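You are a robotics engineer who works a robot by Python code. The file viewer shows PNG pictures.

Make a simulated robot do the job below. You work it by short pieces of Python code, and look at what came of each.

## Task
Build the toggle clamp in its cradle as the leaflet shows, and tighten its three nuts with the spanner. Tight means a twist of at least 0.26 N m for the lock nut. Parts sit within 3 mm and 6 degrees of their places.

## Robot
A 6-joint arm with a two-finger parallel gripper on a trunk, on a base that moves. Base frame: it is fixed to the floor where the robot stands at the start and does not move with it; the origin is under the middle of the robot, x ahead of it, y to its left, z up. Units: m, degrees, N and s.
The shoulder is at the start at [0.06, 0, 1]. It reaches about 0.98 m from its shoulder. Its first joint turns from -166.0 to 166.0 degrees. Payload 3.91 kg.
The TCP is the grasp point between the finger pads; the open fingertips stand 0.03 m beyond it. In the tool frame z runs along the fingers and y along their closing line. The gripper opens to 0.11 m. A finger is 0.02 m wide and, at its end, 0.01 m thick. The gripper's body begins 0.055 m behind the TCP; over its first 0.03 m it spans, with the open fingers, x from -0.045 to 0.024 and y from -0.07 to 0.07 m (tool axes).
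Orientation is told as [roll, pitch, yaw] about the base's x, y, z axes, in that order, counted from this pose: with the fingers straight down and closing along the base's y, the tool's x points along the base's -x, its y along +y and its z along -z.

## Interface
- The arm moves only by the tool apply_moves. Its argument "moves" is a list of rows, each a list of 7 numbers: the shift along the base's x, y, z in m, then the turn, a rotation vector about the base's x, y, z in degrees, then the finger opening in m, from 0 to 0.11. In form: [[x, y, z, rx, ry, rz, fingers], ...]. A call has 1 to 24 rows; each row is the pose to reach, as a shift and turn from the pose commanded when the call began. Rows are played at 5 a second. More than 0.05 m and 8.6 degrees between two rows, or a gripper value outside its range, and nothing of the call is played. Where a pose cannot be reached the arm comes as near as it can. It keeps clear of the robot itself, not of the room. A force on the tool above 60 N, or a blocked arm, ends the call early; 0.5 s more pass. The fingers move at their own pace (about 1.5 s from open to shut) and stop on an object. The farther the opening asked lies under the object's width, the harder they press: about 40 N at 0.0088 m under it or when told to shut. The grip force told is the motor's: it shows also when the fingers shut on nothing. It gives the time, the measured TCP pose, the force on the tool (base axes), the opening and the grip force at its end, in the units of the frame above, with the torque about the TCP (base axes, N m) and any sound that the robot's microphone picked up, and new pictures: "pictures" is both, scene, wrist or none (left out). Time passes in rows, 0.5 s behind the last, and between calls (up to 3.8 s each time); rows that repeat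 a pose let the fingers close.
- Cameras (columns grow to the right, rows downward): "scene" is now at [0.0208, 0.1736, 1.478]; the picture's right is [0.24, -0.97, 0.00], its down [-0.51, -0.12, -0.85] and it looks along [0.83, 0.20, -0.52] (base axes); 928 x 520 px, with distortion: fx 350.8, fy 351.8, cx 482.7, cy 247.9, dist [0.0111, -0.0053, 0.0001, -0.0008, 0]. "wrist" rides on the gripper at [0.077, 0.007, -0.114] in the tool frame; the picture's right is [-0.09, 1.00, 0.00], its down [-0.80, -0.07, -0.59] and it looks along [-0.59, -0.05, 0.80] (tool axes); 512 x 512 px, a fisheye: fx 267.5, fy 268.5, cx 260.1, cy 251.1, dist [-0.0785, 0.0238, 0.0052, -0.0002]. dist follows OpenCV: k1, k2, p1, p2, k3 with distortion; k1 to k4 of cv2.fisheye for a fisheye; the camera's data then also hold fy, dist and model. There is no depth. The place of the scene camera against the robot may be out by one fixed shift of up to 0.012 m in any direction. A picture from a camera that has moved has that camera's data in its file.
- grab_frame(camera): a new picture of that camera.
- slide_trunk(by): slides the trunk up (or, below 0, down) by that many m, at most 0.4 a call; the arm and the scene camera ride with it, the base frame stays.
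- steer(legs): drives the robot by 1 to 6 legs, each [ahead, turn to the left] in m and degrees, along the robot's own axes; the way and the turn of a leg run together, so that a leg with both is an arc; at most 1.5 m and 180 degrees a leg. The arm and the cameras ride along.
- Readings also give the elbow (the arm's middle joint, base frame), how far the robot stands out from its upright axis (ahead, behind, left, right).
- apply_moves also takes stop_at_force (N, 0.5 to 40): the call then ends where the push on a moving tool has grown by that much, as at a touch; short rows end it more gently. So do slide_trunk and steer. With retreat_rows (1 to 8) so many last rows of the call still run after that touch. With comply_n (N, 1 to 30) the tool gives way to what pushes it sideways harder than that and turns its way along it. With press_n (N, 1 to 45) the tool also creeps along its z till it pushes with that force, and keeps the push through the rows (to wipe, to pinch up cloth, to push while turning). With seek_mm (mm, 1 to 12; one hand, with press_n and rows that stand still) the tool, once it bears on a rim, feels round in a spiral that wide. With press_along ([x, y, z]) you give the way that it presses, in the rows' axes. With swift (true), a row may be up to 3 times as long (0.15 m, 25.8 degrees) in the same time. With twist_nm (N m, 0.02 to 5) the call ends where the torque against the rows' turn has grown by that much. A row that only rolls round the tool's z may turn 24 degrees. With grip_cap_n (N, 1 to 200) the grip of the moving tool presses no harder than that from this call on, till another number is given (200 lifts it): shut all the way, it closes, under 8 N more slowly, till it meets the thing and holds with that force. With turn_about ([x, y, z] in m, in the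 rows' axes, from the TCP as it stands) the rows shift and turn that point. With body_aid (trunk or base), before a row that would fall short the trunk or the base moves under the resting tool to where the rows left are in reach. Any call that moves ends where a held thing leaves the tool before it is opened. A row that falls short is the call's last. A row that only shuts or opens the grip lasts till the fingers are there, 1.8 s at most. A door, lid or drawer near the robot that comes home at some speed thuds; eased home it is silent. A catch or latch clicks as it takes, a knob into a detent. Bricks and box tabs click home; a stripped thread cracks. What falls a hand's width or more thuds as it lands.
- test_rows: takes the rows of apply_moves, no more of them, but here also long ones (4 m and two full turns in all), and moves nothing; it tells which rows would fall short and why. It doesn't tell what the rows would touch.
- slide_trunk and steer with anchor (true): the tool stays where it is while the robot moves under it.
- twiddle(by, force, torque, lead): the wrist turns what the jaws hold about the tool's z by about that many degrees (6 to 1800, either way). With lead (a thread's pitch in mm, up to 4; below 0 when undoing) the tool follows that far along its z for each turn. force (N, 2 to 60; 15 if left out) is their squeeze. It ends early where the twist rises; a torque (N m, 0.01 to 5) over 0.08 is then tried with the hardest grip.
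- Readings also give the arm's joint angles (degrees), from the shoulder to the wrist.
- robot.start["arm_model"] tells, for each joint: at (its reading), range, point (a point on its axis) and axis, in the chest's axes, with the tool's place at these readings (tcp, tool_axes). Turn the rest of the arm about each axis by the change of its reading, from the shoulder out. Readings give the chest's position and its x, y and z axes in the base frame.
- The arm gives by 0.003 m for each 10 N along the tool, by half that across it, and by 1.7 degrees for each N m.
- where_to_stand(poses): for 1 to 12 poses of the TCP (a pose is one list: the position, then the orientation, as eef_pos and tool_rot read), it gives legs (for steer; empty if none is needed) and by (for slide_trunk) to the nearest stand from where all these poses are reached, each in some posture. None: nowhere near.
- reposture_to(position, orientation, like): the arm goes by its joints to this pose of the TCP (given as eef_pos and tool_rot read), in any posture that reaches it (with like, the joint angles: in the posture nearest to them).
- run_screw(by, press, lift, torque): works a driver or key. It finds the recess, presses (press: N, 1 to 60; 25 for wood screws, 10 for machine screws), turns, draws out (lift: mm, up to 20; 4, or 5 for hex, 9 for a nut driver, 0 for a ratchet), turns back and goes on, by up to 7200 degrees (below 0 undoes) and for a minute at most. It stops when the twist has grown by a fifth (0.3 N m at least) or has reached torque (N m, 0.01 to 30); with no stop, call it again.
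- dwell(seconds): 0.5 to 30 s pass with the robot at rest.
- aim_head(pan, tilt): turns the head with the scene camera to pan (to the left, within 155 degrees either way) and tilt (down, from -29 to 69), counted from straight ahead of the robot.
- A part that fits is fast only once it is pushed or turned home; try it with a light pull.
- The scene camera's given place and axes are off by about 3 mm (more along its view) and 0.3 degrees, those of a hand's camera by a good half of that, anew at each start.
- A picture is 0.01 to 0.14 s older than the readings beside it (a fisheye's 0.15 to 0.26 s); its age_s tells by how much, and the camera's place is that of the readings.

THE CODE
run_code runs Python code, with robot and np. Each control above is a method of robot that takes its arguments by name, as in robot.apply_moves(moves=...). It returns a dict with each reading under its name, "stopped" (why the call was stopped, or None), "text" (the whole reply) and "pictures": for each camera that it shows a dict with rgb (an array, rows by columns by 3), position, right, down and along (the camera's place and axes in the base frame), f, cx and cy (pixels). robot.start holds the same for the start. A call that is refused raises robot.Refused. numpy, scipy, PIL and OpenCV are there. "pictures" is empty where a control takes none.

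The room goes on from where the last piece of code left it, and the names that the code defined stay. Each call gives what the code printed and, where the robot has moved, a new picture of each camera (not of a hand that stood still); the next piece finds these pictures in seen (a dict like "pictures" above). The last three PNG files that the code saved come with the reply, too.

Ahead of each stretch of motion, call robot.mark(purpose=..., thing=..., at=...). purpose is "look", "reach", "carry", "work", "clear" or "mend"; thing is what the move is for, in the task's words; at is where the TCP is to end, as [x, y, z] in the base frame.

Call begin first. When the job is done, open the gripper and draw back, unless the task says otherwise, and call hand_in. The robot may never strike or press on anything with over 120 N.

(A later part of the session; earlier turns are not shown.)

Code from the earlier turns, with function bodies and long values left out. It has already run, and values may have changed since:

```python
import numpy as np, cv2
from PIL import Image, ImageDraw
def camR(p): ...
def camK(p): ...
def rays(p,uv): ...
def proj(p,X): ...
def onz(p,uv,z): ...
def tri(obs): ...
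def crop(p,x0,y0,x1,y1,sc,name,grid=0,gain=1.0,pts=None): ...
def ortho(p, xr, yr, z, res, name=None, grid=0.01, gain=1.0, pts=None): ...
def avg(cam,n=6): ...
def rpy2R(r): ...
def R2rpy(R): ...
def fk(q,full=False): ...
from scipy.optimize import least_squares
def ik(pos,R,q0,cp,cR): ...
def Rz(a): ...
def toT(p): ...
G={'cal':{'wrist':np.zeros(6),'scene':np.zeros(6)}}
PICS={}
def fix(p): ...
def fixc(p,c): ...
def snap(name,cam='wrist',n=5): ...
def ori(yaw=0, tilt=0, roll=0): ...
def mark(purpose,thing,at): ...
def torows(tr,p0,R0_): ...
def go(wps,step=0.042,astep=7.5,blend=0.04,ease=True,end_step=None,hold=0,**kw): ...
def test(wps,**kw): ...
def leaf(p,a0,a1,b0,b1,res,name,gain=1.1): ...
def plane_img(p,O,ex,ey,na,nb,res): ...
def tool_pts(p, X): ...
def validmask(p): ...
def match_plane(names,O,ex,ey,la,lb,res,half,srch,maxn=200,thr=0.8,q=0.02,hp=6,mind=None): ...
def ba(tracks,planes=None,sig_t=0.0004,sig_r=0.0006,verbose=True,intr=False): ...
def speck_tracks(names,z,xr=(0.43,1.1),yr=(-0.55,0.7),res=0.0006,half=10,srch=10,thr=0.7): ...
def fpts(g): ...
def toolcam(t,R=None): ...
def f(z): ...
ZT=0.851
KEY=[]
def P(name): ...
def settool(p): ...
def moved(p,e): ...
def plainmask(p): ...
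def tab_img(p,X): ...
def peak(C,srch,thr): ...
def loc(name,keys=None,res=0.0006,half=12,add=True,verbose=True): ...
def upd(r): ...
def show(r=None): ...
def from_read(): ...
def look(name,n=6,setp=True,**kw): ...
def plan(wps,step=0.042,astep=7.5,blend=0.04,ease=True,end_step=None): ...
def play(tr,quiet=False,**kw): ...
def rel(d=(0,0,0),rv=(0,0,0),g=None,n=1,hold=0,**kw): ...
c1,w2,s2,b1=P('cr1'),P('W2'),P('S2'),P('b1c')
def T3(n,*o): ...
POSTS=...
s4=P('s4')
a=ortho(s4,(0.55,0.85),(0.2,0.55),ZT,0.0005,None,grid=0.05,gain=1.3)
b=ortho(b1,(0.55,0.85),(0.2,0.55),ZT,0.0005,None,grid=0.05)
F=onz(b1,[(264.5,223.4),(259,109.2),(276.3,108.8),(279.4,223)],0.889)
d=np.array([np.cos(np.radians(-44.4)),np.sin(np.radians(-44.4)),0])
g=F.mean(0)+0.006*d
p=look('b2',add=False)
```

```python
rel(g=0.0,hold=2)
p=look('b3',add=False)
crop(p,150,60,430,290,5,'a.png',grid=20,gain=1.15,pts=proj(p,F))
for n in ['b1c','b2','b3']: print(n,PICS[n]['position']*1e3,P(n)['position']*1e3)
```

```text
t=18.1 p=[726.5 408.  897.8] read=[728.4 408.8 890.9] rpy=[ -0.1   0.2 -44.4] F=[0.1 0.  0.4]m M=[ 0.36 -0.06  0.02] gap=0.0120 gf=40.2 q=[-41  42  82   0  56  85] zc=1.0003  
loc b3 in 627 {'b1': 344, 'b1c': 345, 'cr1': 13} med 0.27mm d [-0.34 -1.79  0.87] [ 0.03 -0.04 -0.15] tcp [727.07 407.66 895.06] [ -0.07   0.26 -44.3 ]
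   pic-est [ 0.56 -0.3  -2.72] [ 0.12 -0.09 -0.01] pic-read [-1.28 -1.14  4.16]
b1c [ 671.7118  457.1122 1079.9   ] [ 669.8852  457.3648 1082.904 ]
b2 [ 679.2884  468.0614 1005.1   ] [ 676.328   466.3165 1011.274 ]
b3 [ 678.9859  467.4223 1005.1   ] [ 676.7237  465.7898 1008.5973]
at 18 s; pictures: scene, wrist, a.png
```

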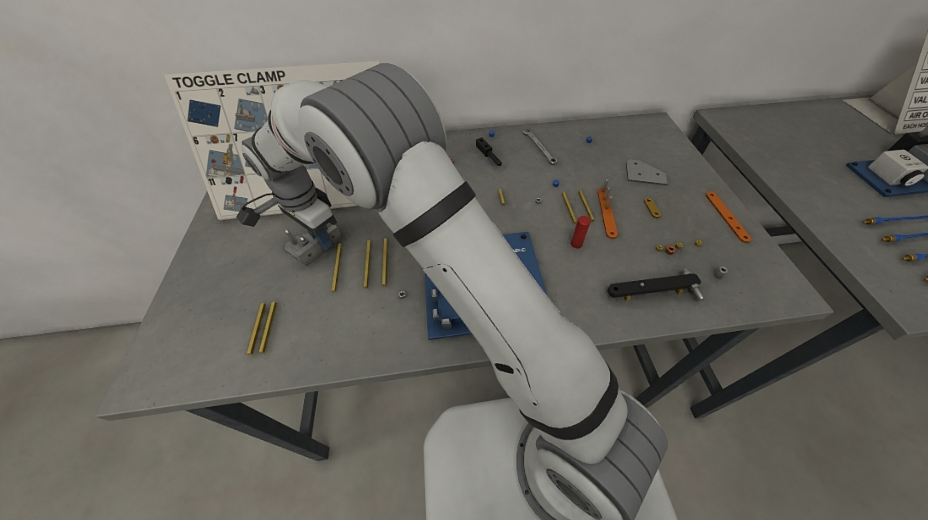

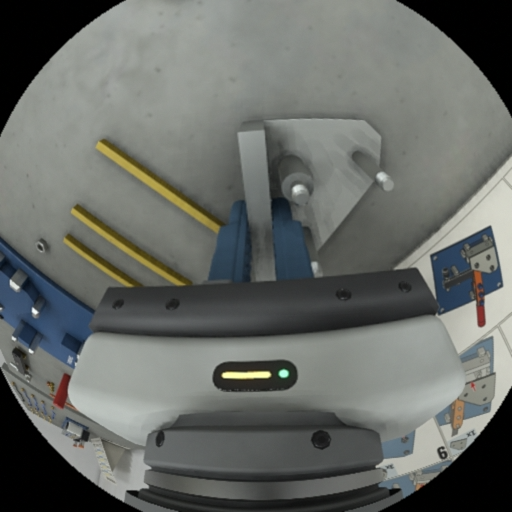

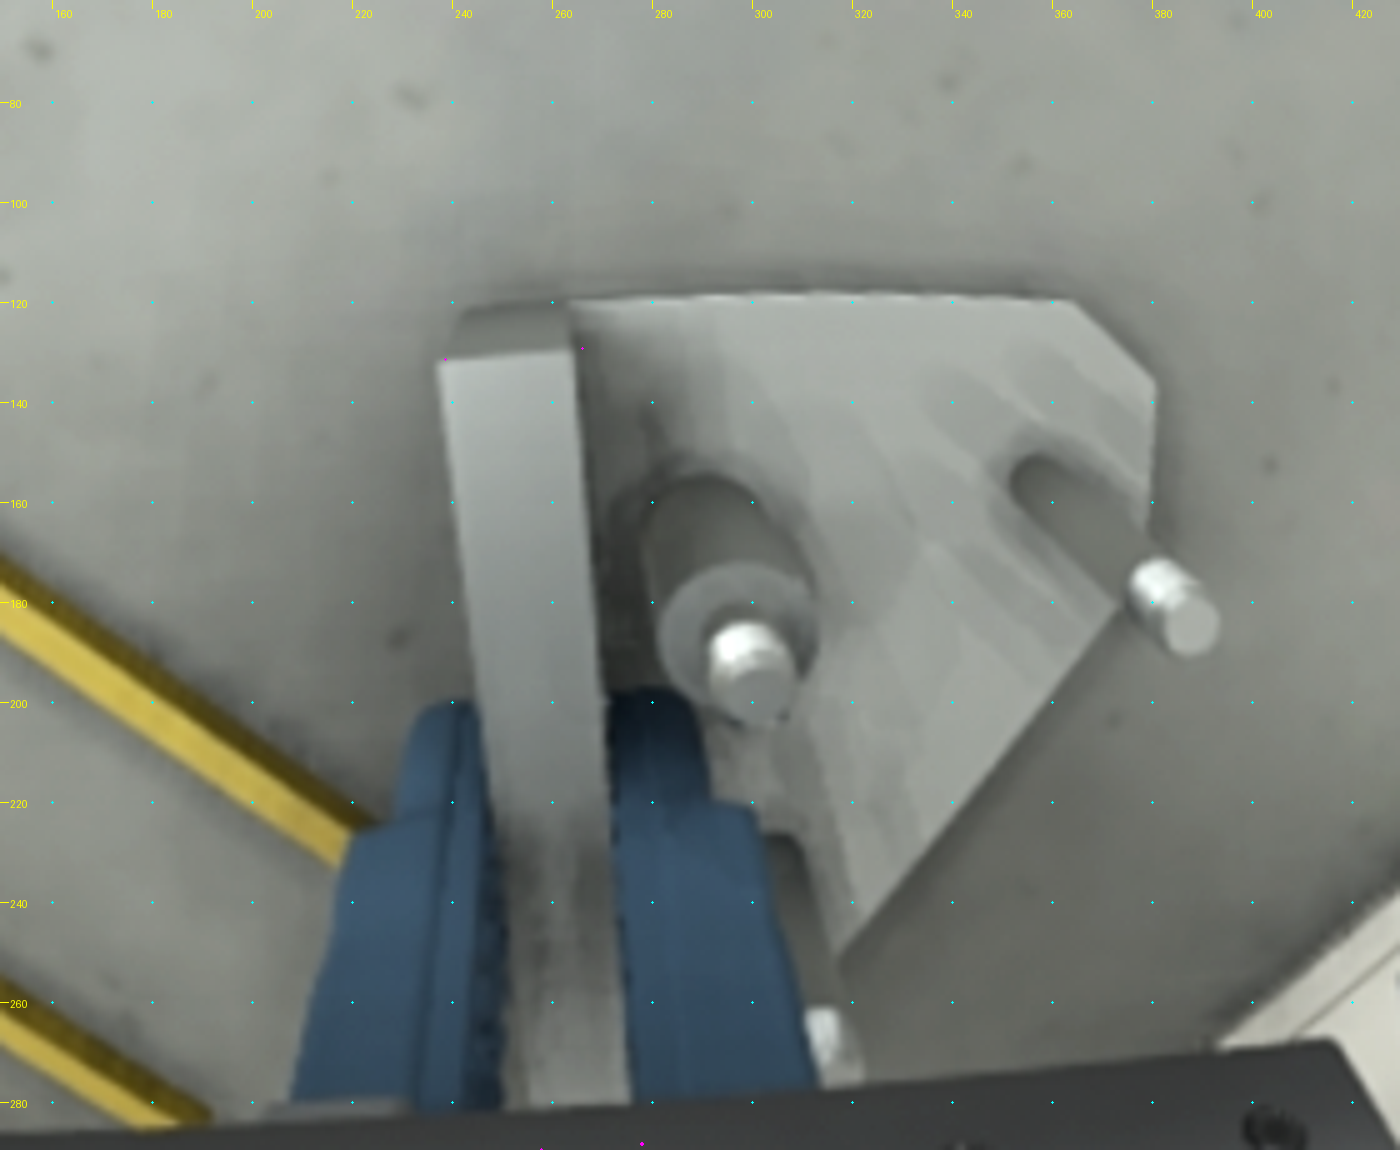

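```python
def settle(): 
    upd(robot.dwell(seconds=0.5))
_look=look
def look(name,wait=True,**kw):
    if wait: settle(); show()
    return _look(name,**kw)
tp=np.array([0.511,0.11865,0.936])
mark("carry","the clamp's base",[0.511,0.11865,0.918])
p0=G['p'].copy()
go([(p0+[0,0,0.065],None),(tp+[0,0,0.04],ori(-90)),(tp,None)],blend=0.04,end_step=0.006)
p=look('b4')
crop(p,150,60,430,290,5,'a.png',grid=20,gain=1.15)
```

```text
t=21.6 p=[511.  118.6 936. ] read=[509.3 121.1 932.5] rpy=[ -0.3  -0.3 -90. ] F=[-0.   0.5 -6.9] M=[-0.09  0.12 -0.01] gap=0.0120 gf=40.1 q=[-26  -3 144   0  39 116] zc=1.0003  
t=22.1 p=[511.  118.6 936. ] read=[511.9 119.3 931.7] rpy=[ -0.3  -0.3 -90. ] F=[-0.2 -0.2 -6.3]m M=[-0.1   0.09  0.  ] gap=0.0120 gf=40.2 q=[-26  -3 144   0  39 116] zc=1.0003  
loc b4 in 135 {'b1': 50, 'b1c': 19, 'cr1': 61, 'W2': 32} med 0.52mm d [ 1.34 -1.47 -0.99] [ 0.04  0.02 -0.21] tcp [511.32 119.35 934.49] [ -0.27  -0.18 -90.02]
   pic-est [ 0.32  0.7  -1.51] [-0.18  0.27 -0.02] pic-read [-0.54  0.08  2.79]
at 22 s; pictures: scene, wrist, a.png
```

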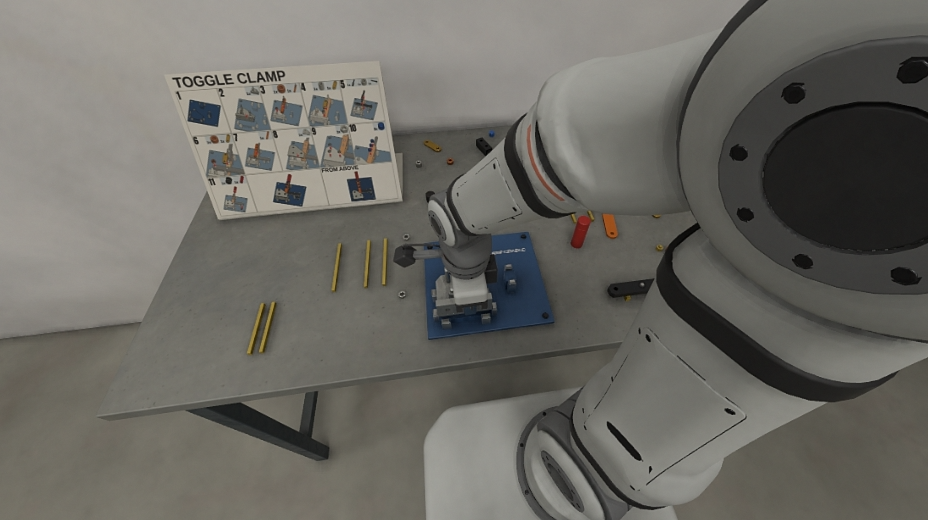

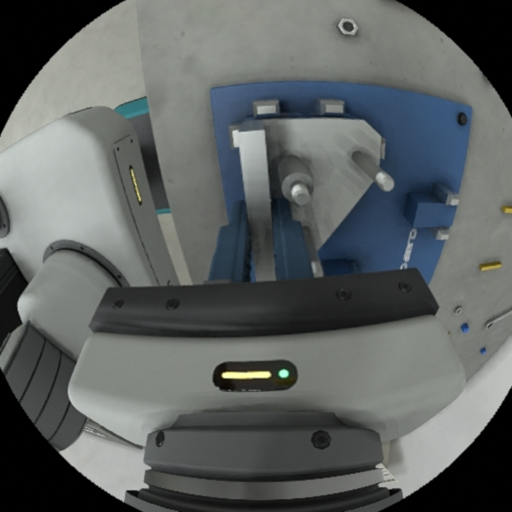

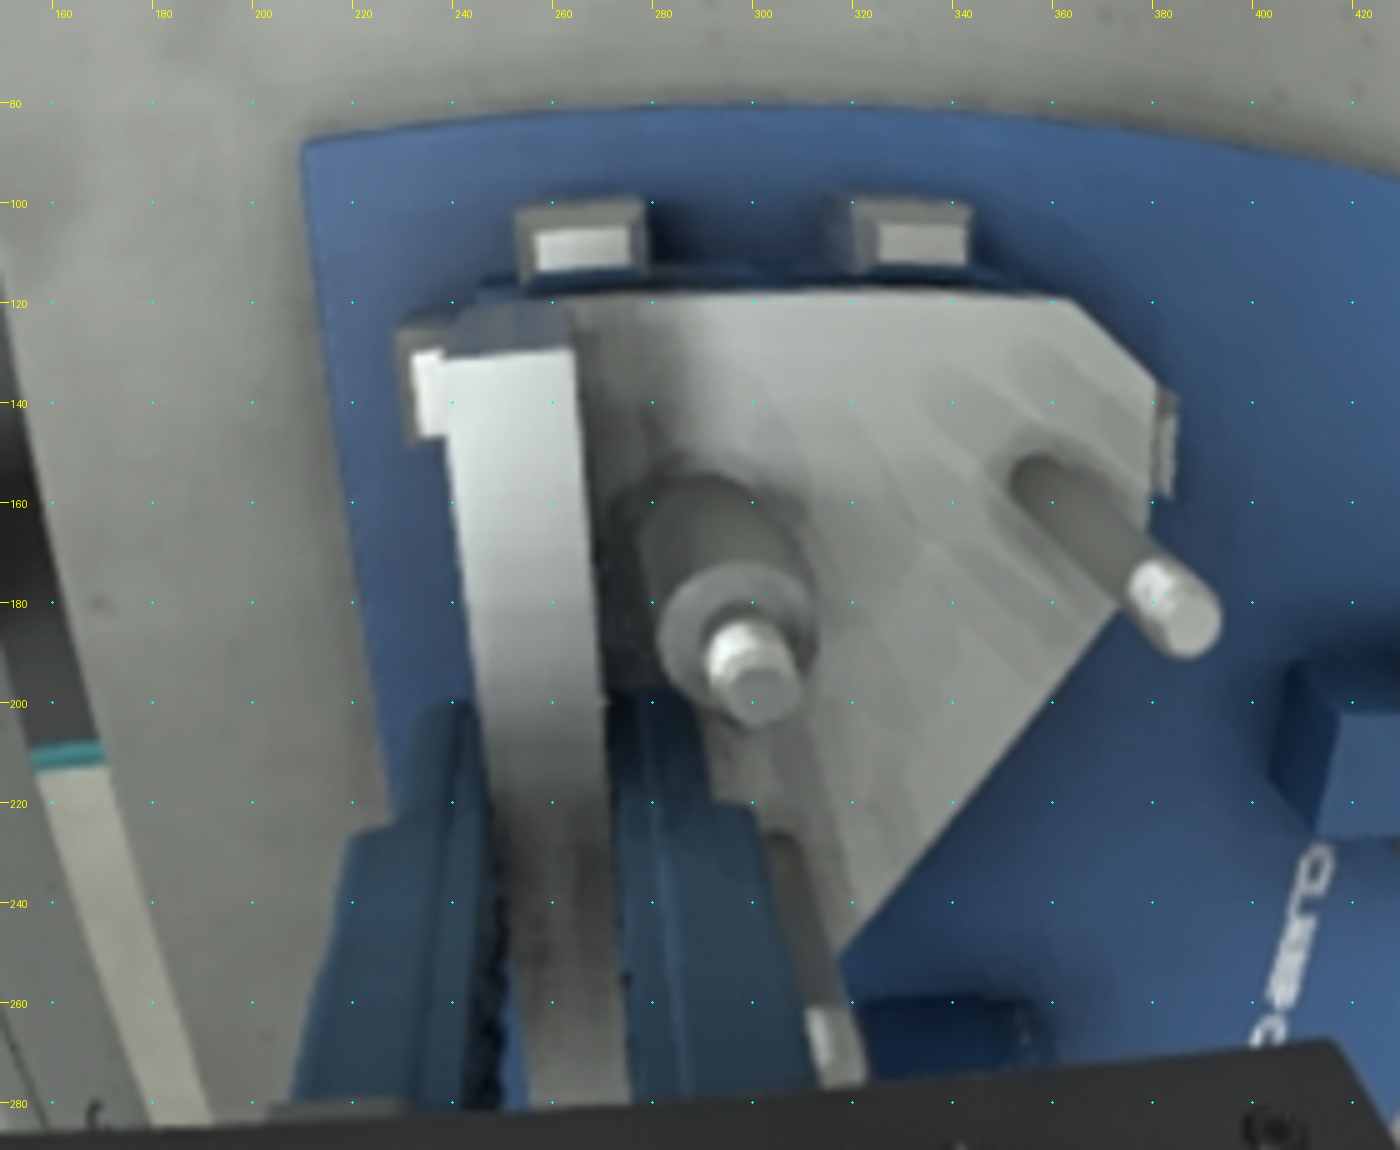

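```python
zb=G['p'][2]-0.04406
print(zb)
print('posts',onz(p,[(266.2,109.2),(333.9,108.3)],0.884)*1e3, 'known',POSTS[3]*1e3,POSTS[4]*1e3)
print('fl top',onz(p,[(237.3,131.7),(263.7,129.3),(255.5,280),(275.5,279)],zb+0.038)*1e3)
print('plate',onz(p,[(270,118.9),(300,117.7),(340,118.2),(364.3,119.6),(380.7,136),(379.3,163)],zb+0.004)*1e3)
print(proj(p,np.array(POSTS)))
```

```text
0.8904276331794359
posts [[519.6268 179.9069 884.    ]
 [561.2614 179.6665 884.    ]] known [519.3214 179.6489 884.2549] [561.0212 179.4653 884.0535]
fl top [[505.5462 175.0729 928.4276]
 [517.347  175.0483 928.4276]
 [505.2346  86.7634 928.4276]
 [517.3848  86.5542 928.4276]]
plate [[521.1874 174.9159 894.4276]
 [538.2923 174.8386 894.4276]
 [562.1112 174.6748 894.4276]
 [577.6903 174.5946 894.4276]
 [589.2913 164.6515 894.4276]
 [589.4746 146.3027 894.4276]]
[[248.838  234.4583]
 [236.955  138.2058]
 [273.4657 252.1169]
 [265.7328 109.6708]
 [333.5598 108.5984]
 [379.5084 149.4552]
 [321.5234 297.8322]
 [360.8407 294.1493]
 [443.8677 236.7561]
 [453.2535 201.9373]]
at 22 s; pictures: none, as the robot has not moved
```

```python
tp=G['p']+[0,-0.0002,-0.019]
go([(tp,ori(-89.9))],step=0.004,ease=False,stop_at_force=6)
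p=look('b5',add=False)
print('base bottom z',G['p'][2]-0.04406)
crop(p,150,60,430,290,5,'a.png',grid=20,gain=1.15)
```

```text
t=23.8 p=[511.3 120.  917.3] read=[511.8 119.9 914.5] rpy=[  0.    0.2 -90. ] F=[-0.2  0.2 -6.2] M=[-0.02  0.12  0.02] gap=0.0120 gf=39.9 q=[-26   0 145   0  35 115] zc=1.0003 STOP:stopped in row 5: the force on the tool changed by as much as was asked; the commanded pose now lies on the row's line, as far along as the tool got ["stopped in row 5: the force on the tool changed by as much as was asked; the commanded pose now lies on the row's line, as far along as the tool got"]
t=24.3 p=[511.3 120.  917.3] read=[511.8 120.3 914.6] rpy=[  0.   0. -90.] F=[-0.3 -0.5 -5.5]m M=[-0.1   0.12 -0.07] gap=0.0120 gf=39.6 q=[-26   0 145   0  35 116] zc=1.0003  
loc b5 in 278 {'b4': 226, 'b1': 12, 'cr1': 50, 'W2': 20, 'b1c': 1} med 0.37mm d [ 0.5  -2.63 -0.25] [0.13 0.08 0.07] tcp [511.46 118.86 918.36] [ -0.01   0.08 -90.03]
   pic-est [ 0.16 -1.12  1.07] [-0.24  0.03 -0.01] pic-read [-0.31 -1.49  3.76]
base bottom z 0.8742976122822558
at 24 s; pictures: scene, wrist, a.png
```

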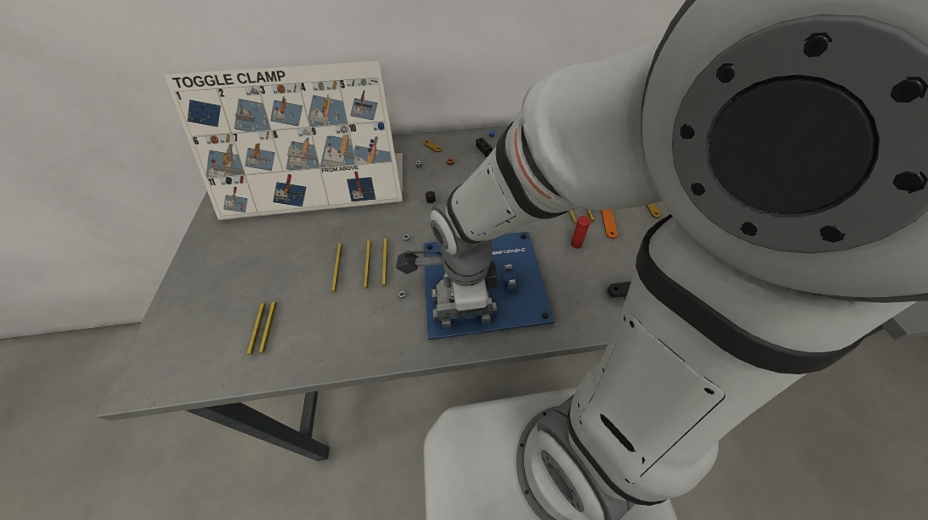

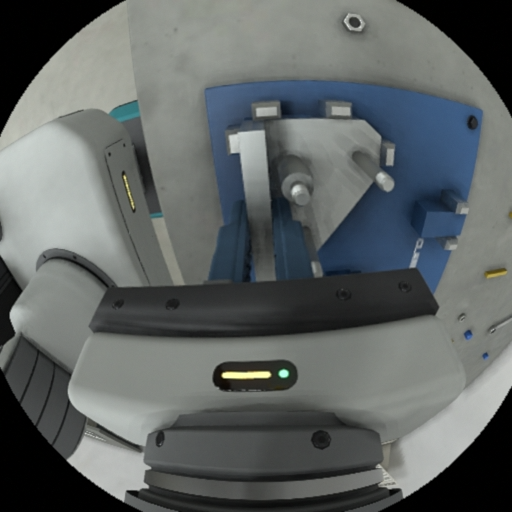

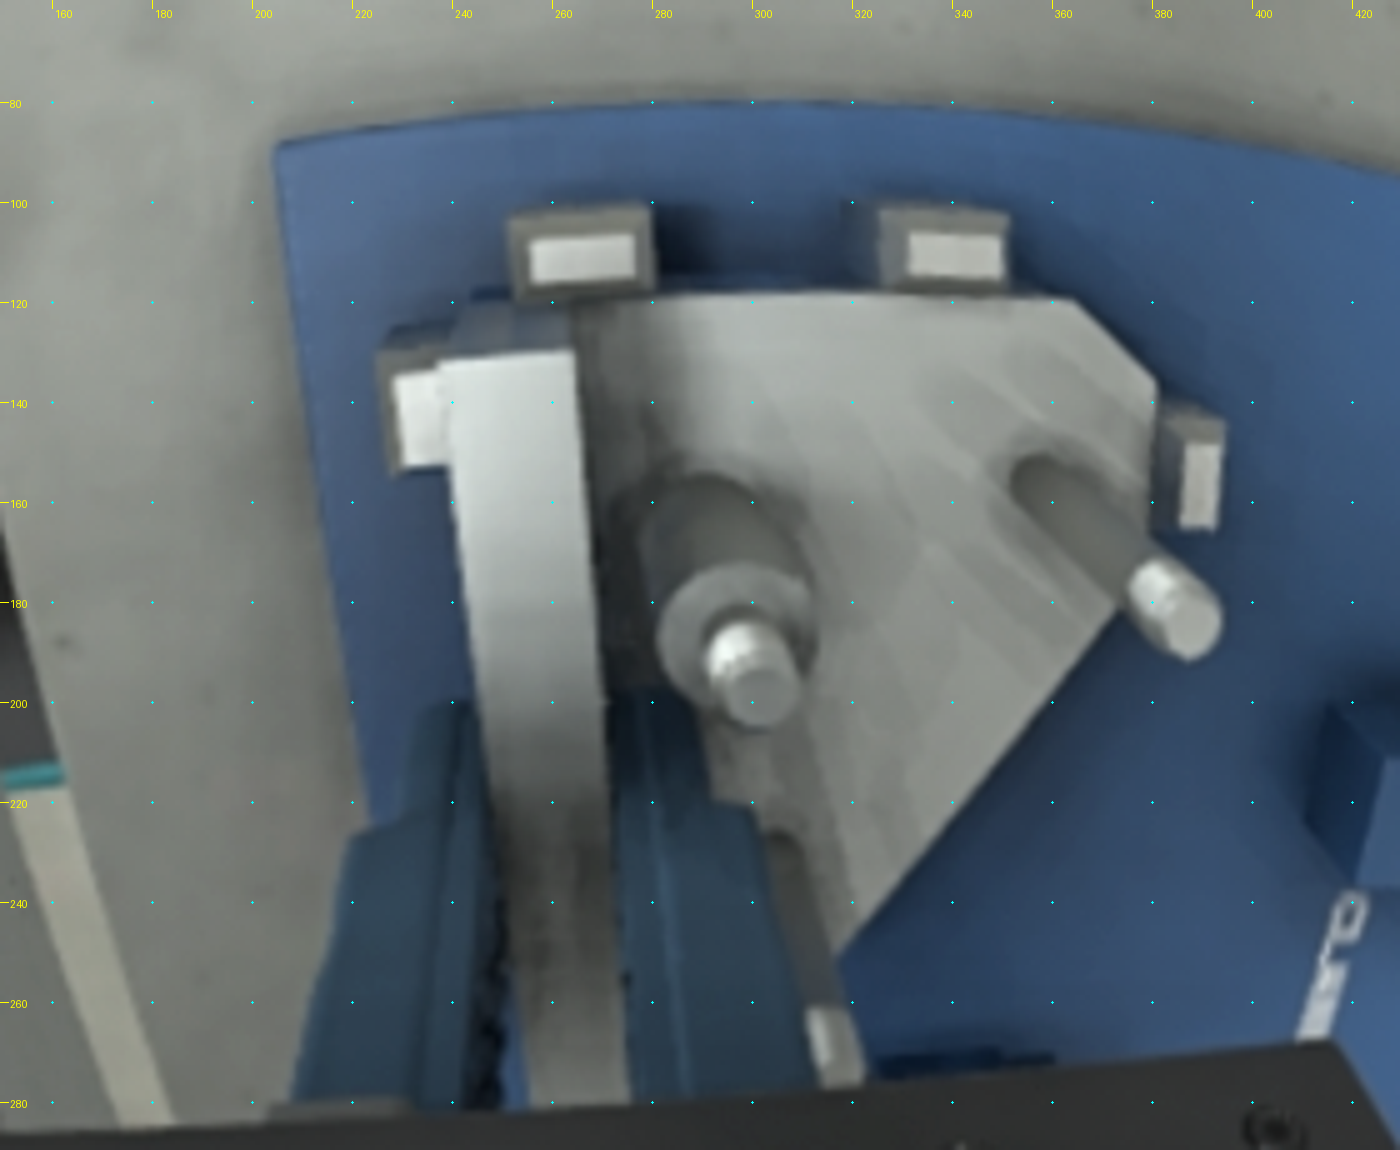

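```python
rel(d=(0,0,-0.0015),hold=1)
print('washer',tri([(P('W2'),(178.5,165.3)),(P('s4'),(670.3,249.6))]))
w=onz(P('W2'),(178.5,165.3),0.859); print(w)
mark("clear","the clamp's base",G['p']+[0,0,0.06])
rel(g=0.030)
p0=G['p'].copy()
mark("reach","the first bronze washer",[w[0],w[1],0.882])
go([(p0+[0,0,0.075],None),((0.58,-0.1,0.99),None),((w[0],w[1],0.975),None),((w[0],w[1],0.925),None)],blend=0.04,end_step=0.008)
p=look('w1')
ortho(p,(w[0]-0.04,w[0]+0.04),(w[1]-0.05,w[1]+0.05),0.859,0.0001,'a.png',gain=1.1)
```

```text
t=24.8 p=[511.5 118.9 916.9] read=[511.8 120.2 914.5] rpy=[  0.1   0.2 -90. ] F=[-0.2  0.5  2.2] M=[-0.44  0.23 -0.04] gap=0.0120 gf=40.2 q=[-26   0 145   0  35 115] zc=1.0005  
washer (array([ 0.6093, -0.3272,  0.8532]), [array([-0.4, -0.3]), array([-0.4, -0.2])])
[ 0.6082 -0.3246  0.859 ]
t=26.0 p=[511.5 118.9 916.9] read=[511.9 120.3 914.3] rpy=[  0.1   0.2 -90. ] F=[ 0.1 -0.2 -1. ]m M=[-0.04  0.02  0.  ] gap=0.0298 gf=0.0 q=[-26   0 145   0  35 115] zc=1.0004  
t=29.8 p=[ 608.2 -324.6  925. ] read=[ 612.  -323.8  920.9] rpy=[  0.    0.2 -90. ] F=[-0.5  0.5 -0.4] M=[ 0.01 -0.01  0.01] gap=0.0298 gf=0.0 q=[ 42  22 112   0  46  47] zc=1.0004  
t=30.3 p=[ 608.2 -324.6  925. ] read=[ 611.9 -323.7  921.1] rpy=[  0.1   0.2 -90. ] F=[-0.3 -0.1  0.3]m M=[ 0.01 -0.    0.02] gap=0.0298 gf=0.0 q=[ 42  22 112   0  46  47] zc=1.0003  
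loc w1 in 175 {'W2': 176, 'cr1': 44} med 0.57mm d [-1.83 -0.61 -1.02] [ 0.05  0.03 -0.04] tcp [ 610.04 -323.13  923.76] [  0.1    0.09 -89.95]
   pic-est [ 1.79  1.48 -1.24] [ 0.01 -0.1   0.08] pic-read [-1.9   0.61  2.66]
at 30 s; pictures: scene, wrist, a.png
```

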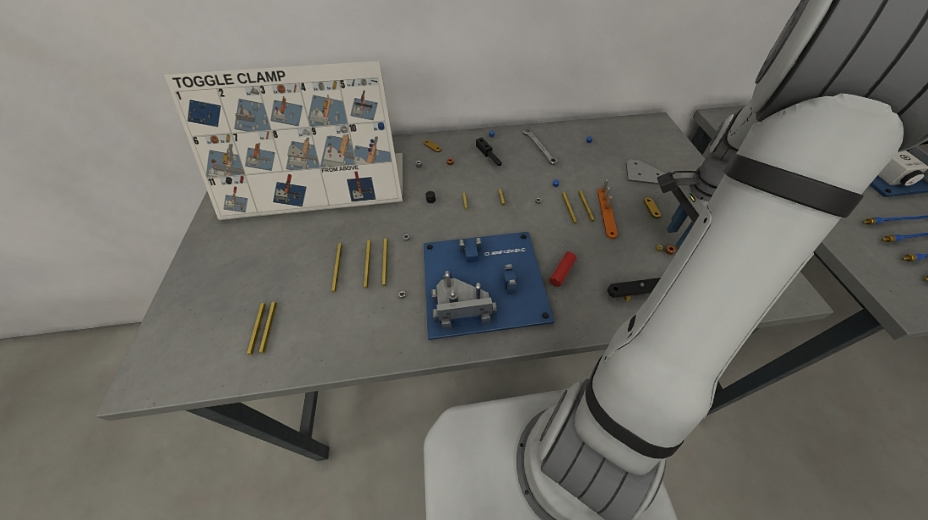

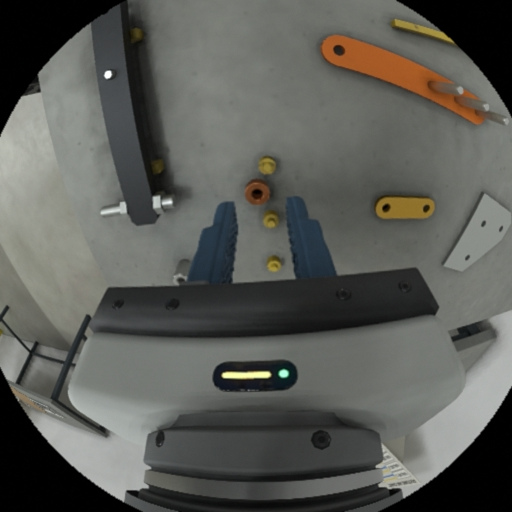

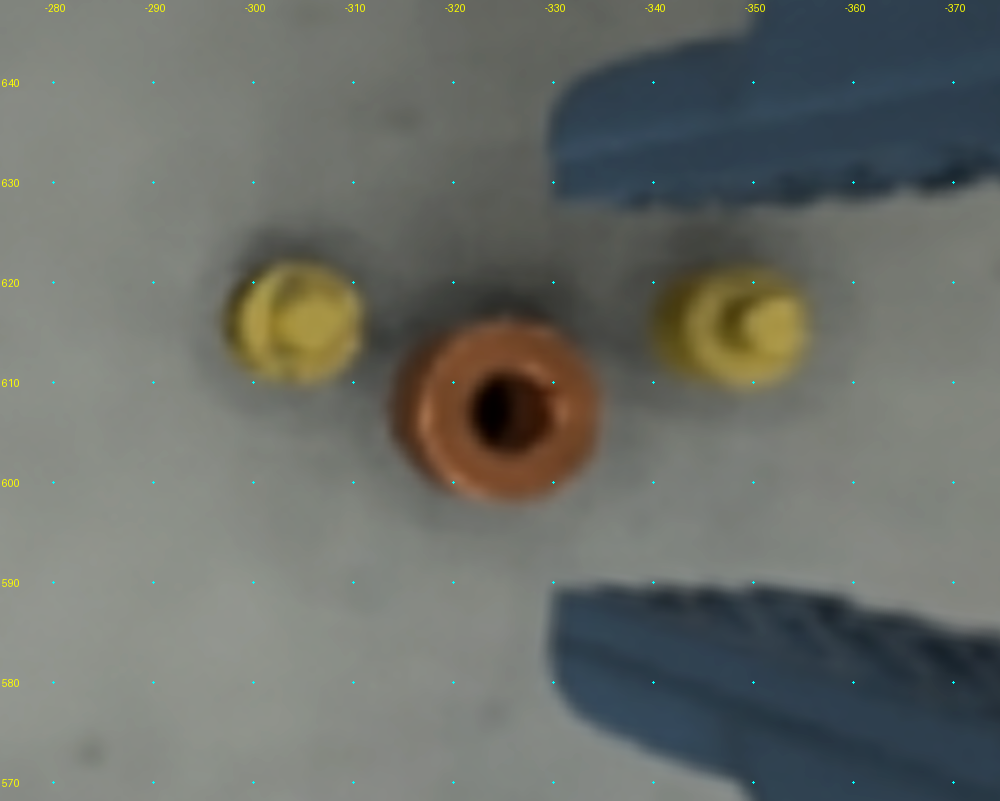

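```python
s5=snap('s5','scene',8)
T3('grip top',(P('W2'),(313.5,201.5)),(P('cr1'),(45.5,271)))
print(onz(s5,[(556,283),(571,255)],0.862))
crop(s5,415,180,700,345,5,'a.png',grid=20,gain=1.5)
d=np.abs(s5['rgb'].astype(int)-PICS['s4']['rgb'].astype(int)).sum(2); crop(np.repeat(np.clip(d*2,0,255)[...,None],3,2).astype(np.uint8),200,100,760,380,2.5,'b.png')
sv=(G['p'].copy(),G['R'].copy()); G['p']=p0.copy()
print(np.array([t[0] for t in plan([(p0+[0,0,0.075],None),((0.58,-0.1,0.99),None),((w[0],w[1],0.975),None),((w[0],w[1],0.925),None)],blend=0.04,end_step=0.008)])*1e3)
G['p'],G['R']=sv
```

```text
grip top [ 657.  -134.3  926.3] [[-0.0, -0.1], [0.0, 0.1]]
[[ 0.5558 -0.0586  0.862 ]
 [ 0.6182 -0.1082  0.862 ]]
[[ 511.4609  118.858   933.3963]
 [ 511.7534  117.9241  965.487 ]
 [ 517.1554  100.6745  988.6109]
 [ 528.5874   64.1698  991.3934]
 [ 540.9437   24.714   991.0585]
 [ 553.2999  -14.7417  990.7237]
 [ 565.6561  -54.1974  990.3888]
 [ 576.8006  -93.9016  989.6506]
 [ 584.2895 -134.3553  987.6958]
 [ 589.4684 -175.2827  984.9723]
 [ 594.6167 -216.2163  982.2385]
 [ 599.7649 -257.15    979.5048]
 [ 604.6681 -296.1344  976.9012]
 [ 607.6319 -319.7     967.6286]
 [ 608.2485 -324.6027  948.6266]
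 [ 608.2485 -324.6027  932.8755]
 [ 608.2485 -324.6027  925.    ]]
at 30 s; pictures: a.png, b.png
```

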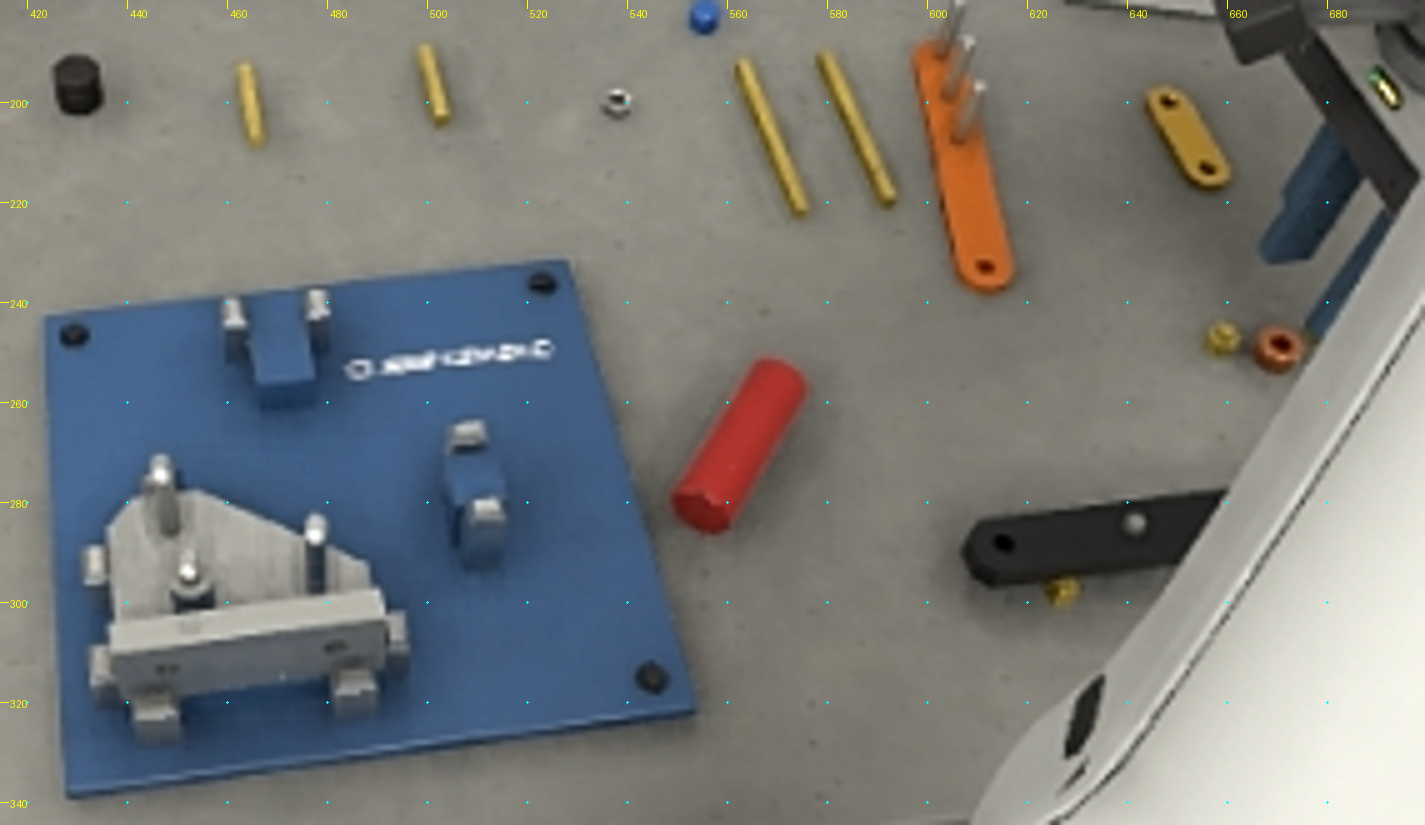

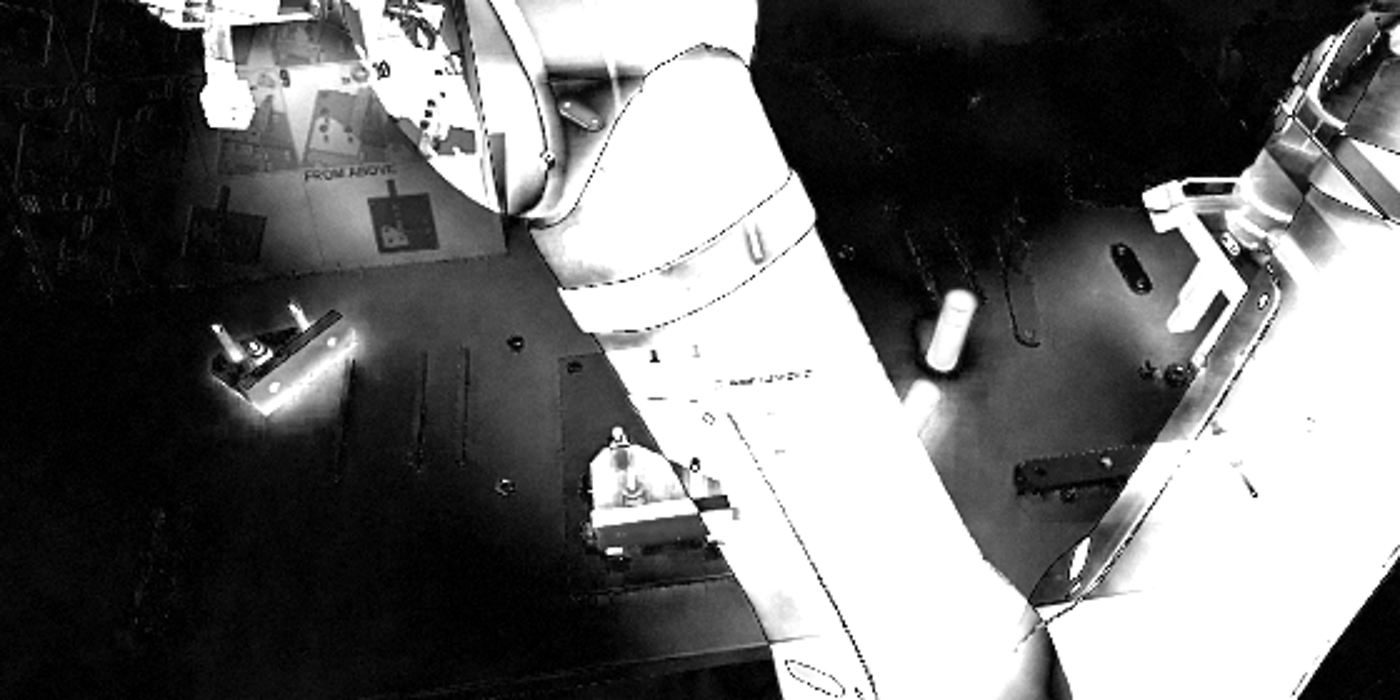

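```python
lib7=r'''
from scipy.ndimage import map_coordinates
def samp(p,X,chan=None):
    uv=proj(p,X)
    if 'f32' not in p: p['f32']=p['rgb'].astype(np.float32)
    s=uv.shape[:-1]; m=uv.reshape(-1,s[-1],2).astype(np.float32)
    out=np.stack([map_coordinates(p['f32'][...,c],[m[...,1],m[...,0]],order=3,mode='nearest') for c in range(3)],-1).reshape(s+(3,))
    return out
def edges(p,X,N,w,sign=0,wt=None,step=0.00008):
    # X: points, N: outward normals; returns offset along N of the strongest edge, and its strength
    t=np.arange(-w,w+1e-9,step); S=samp(p,X[:,None,:]+t[None,:,None]*N[:,None,:]); D=np.gradient(S,axis=1)
    if wt is not None: g=D@np.array(wt,float); g=g*sign if sign else np.abs(g)
    elif sign: g=D.mean(2)*sign
    else: g=np.linalg.norm(D,axis=2)
    i=g.argmax(1); ok=(i>0)&(i<len(t)-1); o=[]
    for k in range(len(X)):
        a=i[k]
        while a>0 and g[k,a-1]>0.6*g[k,i[k]]: a-=1
        b=i[k]
        while b<len(t)-1 and g[k,b+1]>0.6*g[k,i[k]]: b+=1
        ww=g[k,a:b+1]-0.6*g[k,i[k]]+1e-9; o.append((t[a:b+1]*ww).sum()/ww.sum())
    return np.array(o),g.max(1)*ok
def circ(p,c,r,w=0.001,arc=(0,360),sign=0,wt=None,fixr=False,n=48,verbose=True,ax=None):
    c=np.array(c,float); a=np.radians(np.linspace(arc[0],arc[1],n,endpoint=False))
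    e1,e2=(np.array([1.,0,0]),np.array([0,1.,0])) if ax is None else ax
    N=np.cos(a)[:,None]*e1+np.sin(a)[:,None]*e2
    for it in range(4):
        o,s=edges(p,c+r*N,N,w if it<2 else min(w,0.0007),sign,wt); ok=s>0.25*np.median(s[s>0]) if (s>0).any() else s>0
        if ok.sum()<6: break
        A=np.c_[np.cos(a),np.sin(a),np.zeros(n) if fixr else np.ones(n)][ok]
        z=least_squares(lambda z:(A@z-o[ok]*1e3),np.zeros(3),loss='cauchy',f_scale=0.12); c=c+(z.x[0]*e1+z.x[1]*e2)*1e-3; r+=z.x[2]*1e-3
    if verbose: print('circ',np.round(c*1e3,2),'d %.2f'%(2*r*1e3),'n',int(ok.sum()),'res %.2f'%np.median(np.abs(z.fun)))
    return c,r
def ring(c,r,n=36): a=np.linspace(0,2*np.pi,n,endpoint=False); return np.array(c)+r*np.c_[np.cos(a),np.sin(a),0*a]
def zoom(p,c,hw,name,px=700,pts=None,gain=1.15,grid=0.01):
    return ortho(p,(c[0]-hw,c[0]+hw),(c[1]-hw,c[1]+hw),c[2],2*hw/px,name,grid=grid,gain=gain,pts=pts)
def hcat(ims,name):
    h=max(i.size[1] for i in ims); o=Image.new('RGB',(sum(i.size[0] for i in ims),h)); x=0
    for i in ims: o.paste(i,(x,0)); x+=i.size[0]
    o.save(name)
def intool(p,X): return (np.asarray(X)-p['tp'])@p['tR']
'''
open('lib7.py','w').write(lib7); exec(lib7)
p=P('w1')
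c,r_=circ(p,(0.6072,-0.3257,0.859),0.00425,sign=1)
c2,r2=circ(p,(0.6072,-0.3257,0.859),0.009,arc=(160,380))
g=np.array([c[0],c[1],0.886])
go([(g,ori(-90))],step=0.02,end_step=0.004)
rel(d=(0,0,-0.008),n=8,stop_at_force=2.0)
p=look('w2')
```

```text
circ [ 606.99 -325.69  859.  ] d 8.09 n 48 res 0.05
circ [ 607.19 -325.46  859.  ] d 18.08 n 47 res 0.07
t=31.6 p=[ 607.  -325.7  886. ] read=[ 606.9 -326.8  884.4] rpy=[  0.    0.2 -90. ] F=[-0.5 -0.8  0. ] M=[-0.01  0.01 -0.02] gap=0.0298 gf=0.0 q=[ 43  25 114   0  41  46] zc=1.0003  
t=33.5 p=[ 605.2 -325.8  881.8] read=[ 607.1 -326.4  879.1] rpy=[  0.    0.1 -90. ] F=[0.8 0.3 0.1] M=[-0.01  0.    0.01] gap=0.0298 gf=0.1 q=[ 43  26 114   0  40  47] zc=1.0003 STOP:stopped in row 7: the force on the tool changed by as much as was asked; the commanded pose now lies on the row's line, as far along as the tool got ["stopped in row 7: the force on the tool changed by as much as was asked; the commanded pose now lies on the row's line, as far along as the tool got"]
t=34.0 p=[ 605.2 -325.8  881.8] read=[ 607.1 -326.4  879.1] rpy=[  0.    0.2 -90. ] F=[ 0.5 -0.2  0.9]m M=[0.02 0.02 0.01] gap=0.0298 gf=0.0 q=[ 43  26 114   0  40  47] zc=1.0003  
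loc w2 in 303 {'w1': 242, 'W2': 142, 'cr1': 3} med 0.38mm d [ 0.87  0.27 -0.08] [-0.04  0.12 -0.12] tcp [ 605.27 -325.2   882.61] [  0.07   0.08 -89.95]
   pic-est [0.04 0.62 0.85] [ 0.09 -0.07 -0.  ] pic-read [-1.86  1.22  3.51]
at 34 s; pictures: scene, wrist
```

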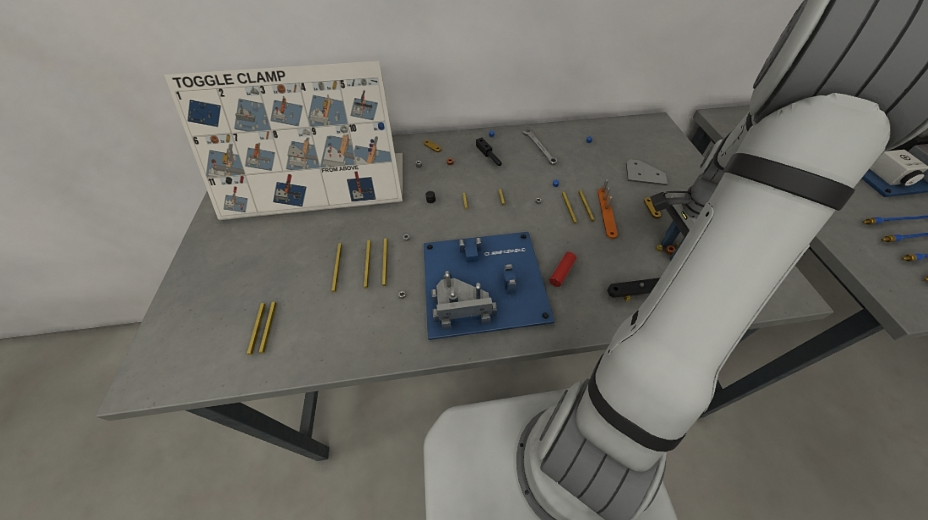

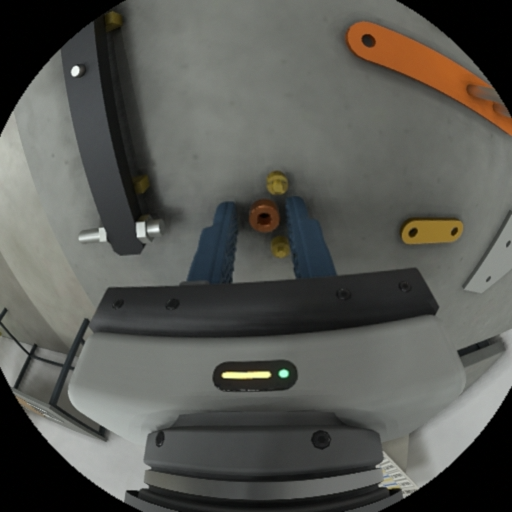

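```python
ZTOUCH=0.8826
rel(d=(0.001,0,0.0005),g=0.0,hold=1)
b5=P('b5'); 
print(onz(b5,[(387.5,184.7),(301.3,198.7)],0.922)*1e3)
T3('stud top',(P('b1c'),(355.3,144.7)),(P('b3'),(387.8,184.3)))
st=np.array([0.5735,0.1505,0.922])
mark("carry","the first bronze washer",[st[0],st[1],0.910])
p0=G['p'].copy()
go([(p0+[0,0,0.09],None),((0.585,-0.1,0.995),ori(-45)),((st[0],st[1],0.995),ori(0)),((st[0],st[1],0.964),None)],blend=0.04,end_step=0.008)
p=look('w3')
crop(p,170,100,370,290,6,'a.png',grid=10,gain=1.3)
```

```text
t=34.5 p=[ 606.3 -325.2  883.1] read=[ 607.2 -327.2  879.9] rpy=[  0.    0.1 -90. ] F=[ 0.6 -0.9  1.1] M=[ 0.01 -0.03  0.02] gap=0.0160 gf=33.9 q=[ 43  26 114   0  40  47] zc=1.0003  
[[575.125  149.0668 922.    ]
 [532.0035 142.8646 922.    ]]
stud top [748.7 474.8 900.6] [[-0.4, 0.2], [0.6, -0.4]]
t=38.5 p=[573.5 150.5 964. ] read=[574.7 149.2 961.1] rpy=[-0.1  0.   0.1] F=[-0.4  0.4  0.2] M=[ 0.01 -0.    0.  ] gap=0.0158 gf=39.8 q=[-26   3 131   0  46  26] zc=1.0004  
t=39.0 p=[573.5 150.5 964. ] read=[574.6 149.3 961. ] rpy=[-0.1 -0.1  0. ] F=[-0.2 -0.   0.2]m M=[0.03 0.01 0.  ] gap=0.0158 gf=39.5 q=[-26   3 131   0  46  26] zc=1.0003  
loc w3 in 441 {'cr1': 198, 'W2': 68, 'b4': 86, 'b1': 115, 'b1c': 49} med 0.40mm d [-1.23 -0.86  0.24] [ 0.09  0.07 -0.19] tcp [572.47 147.4  964.44] [ 0.01 -0.07  0.03]
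   pic-est [-1.03 -3.1   0.44] [ 0.01 -0.07  0.03] pic-read [-2.17 -1.85  3.44]
at 39 s; pictures: scene, wrist, a.png
```

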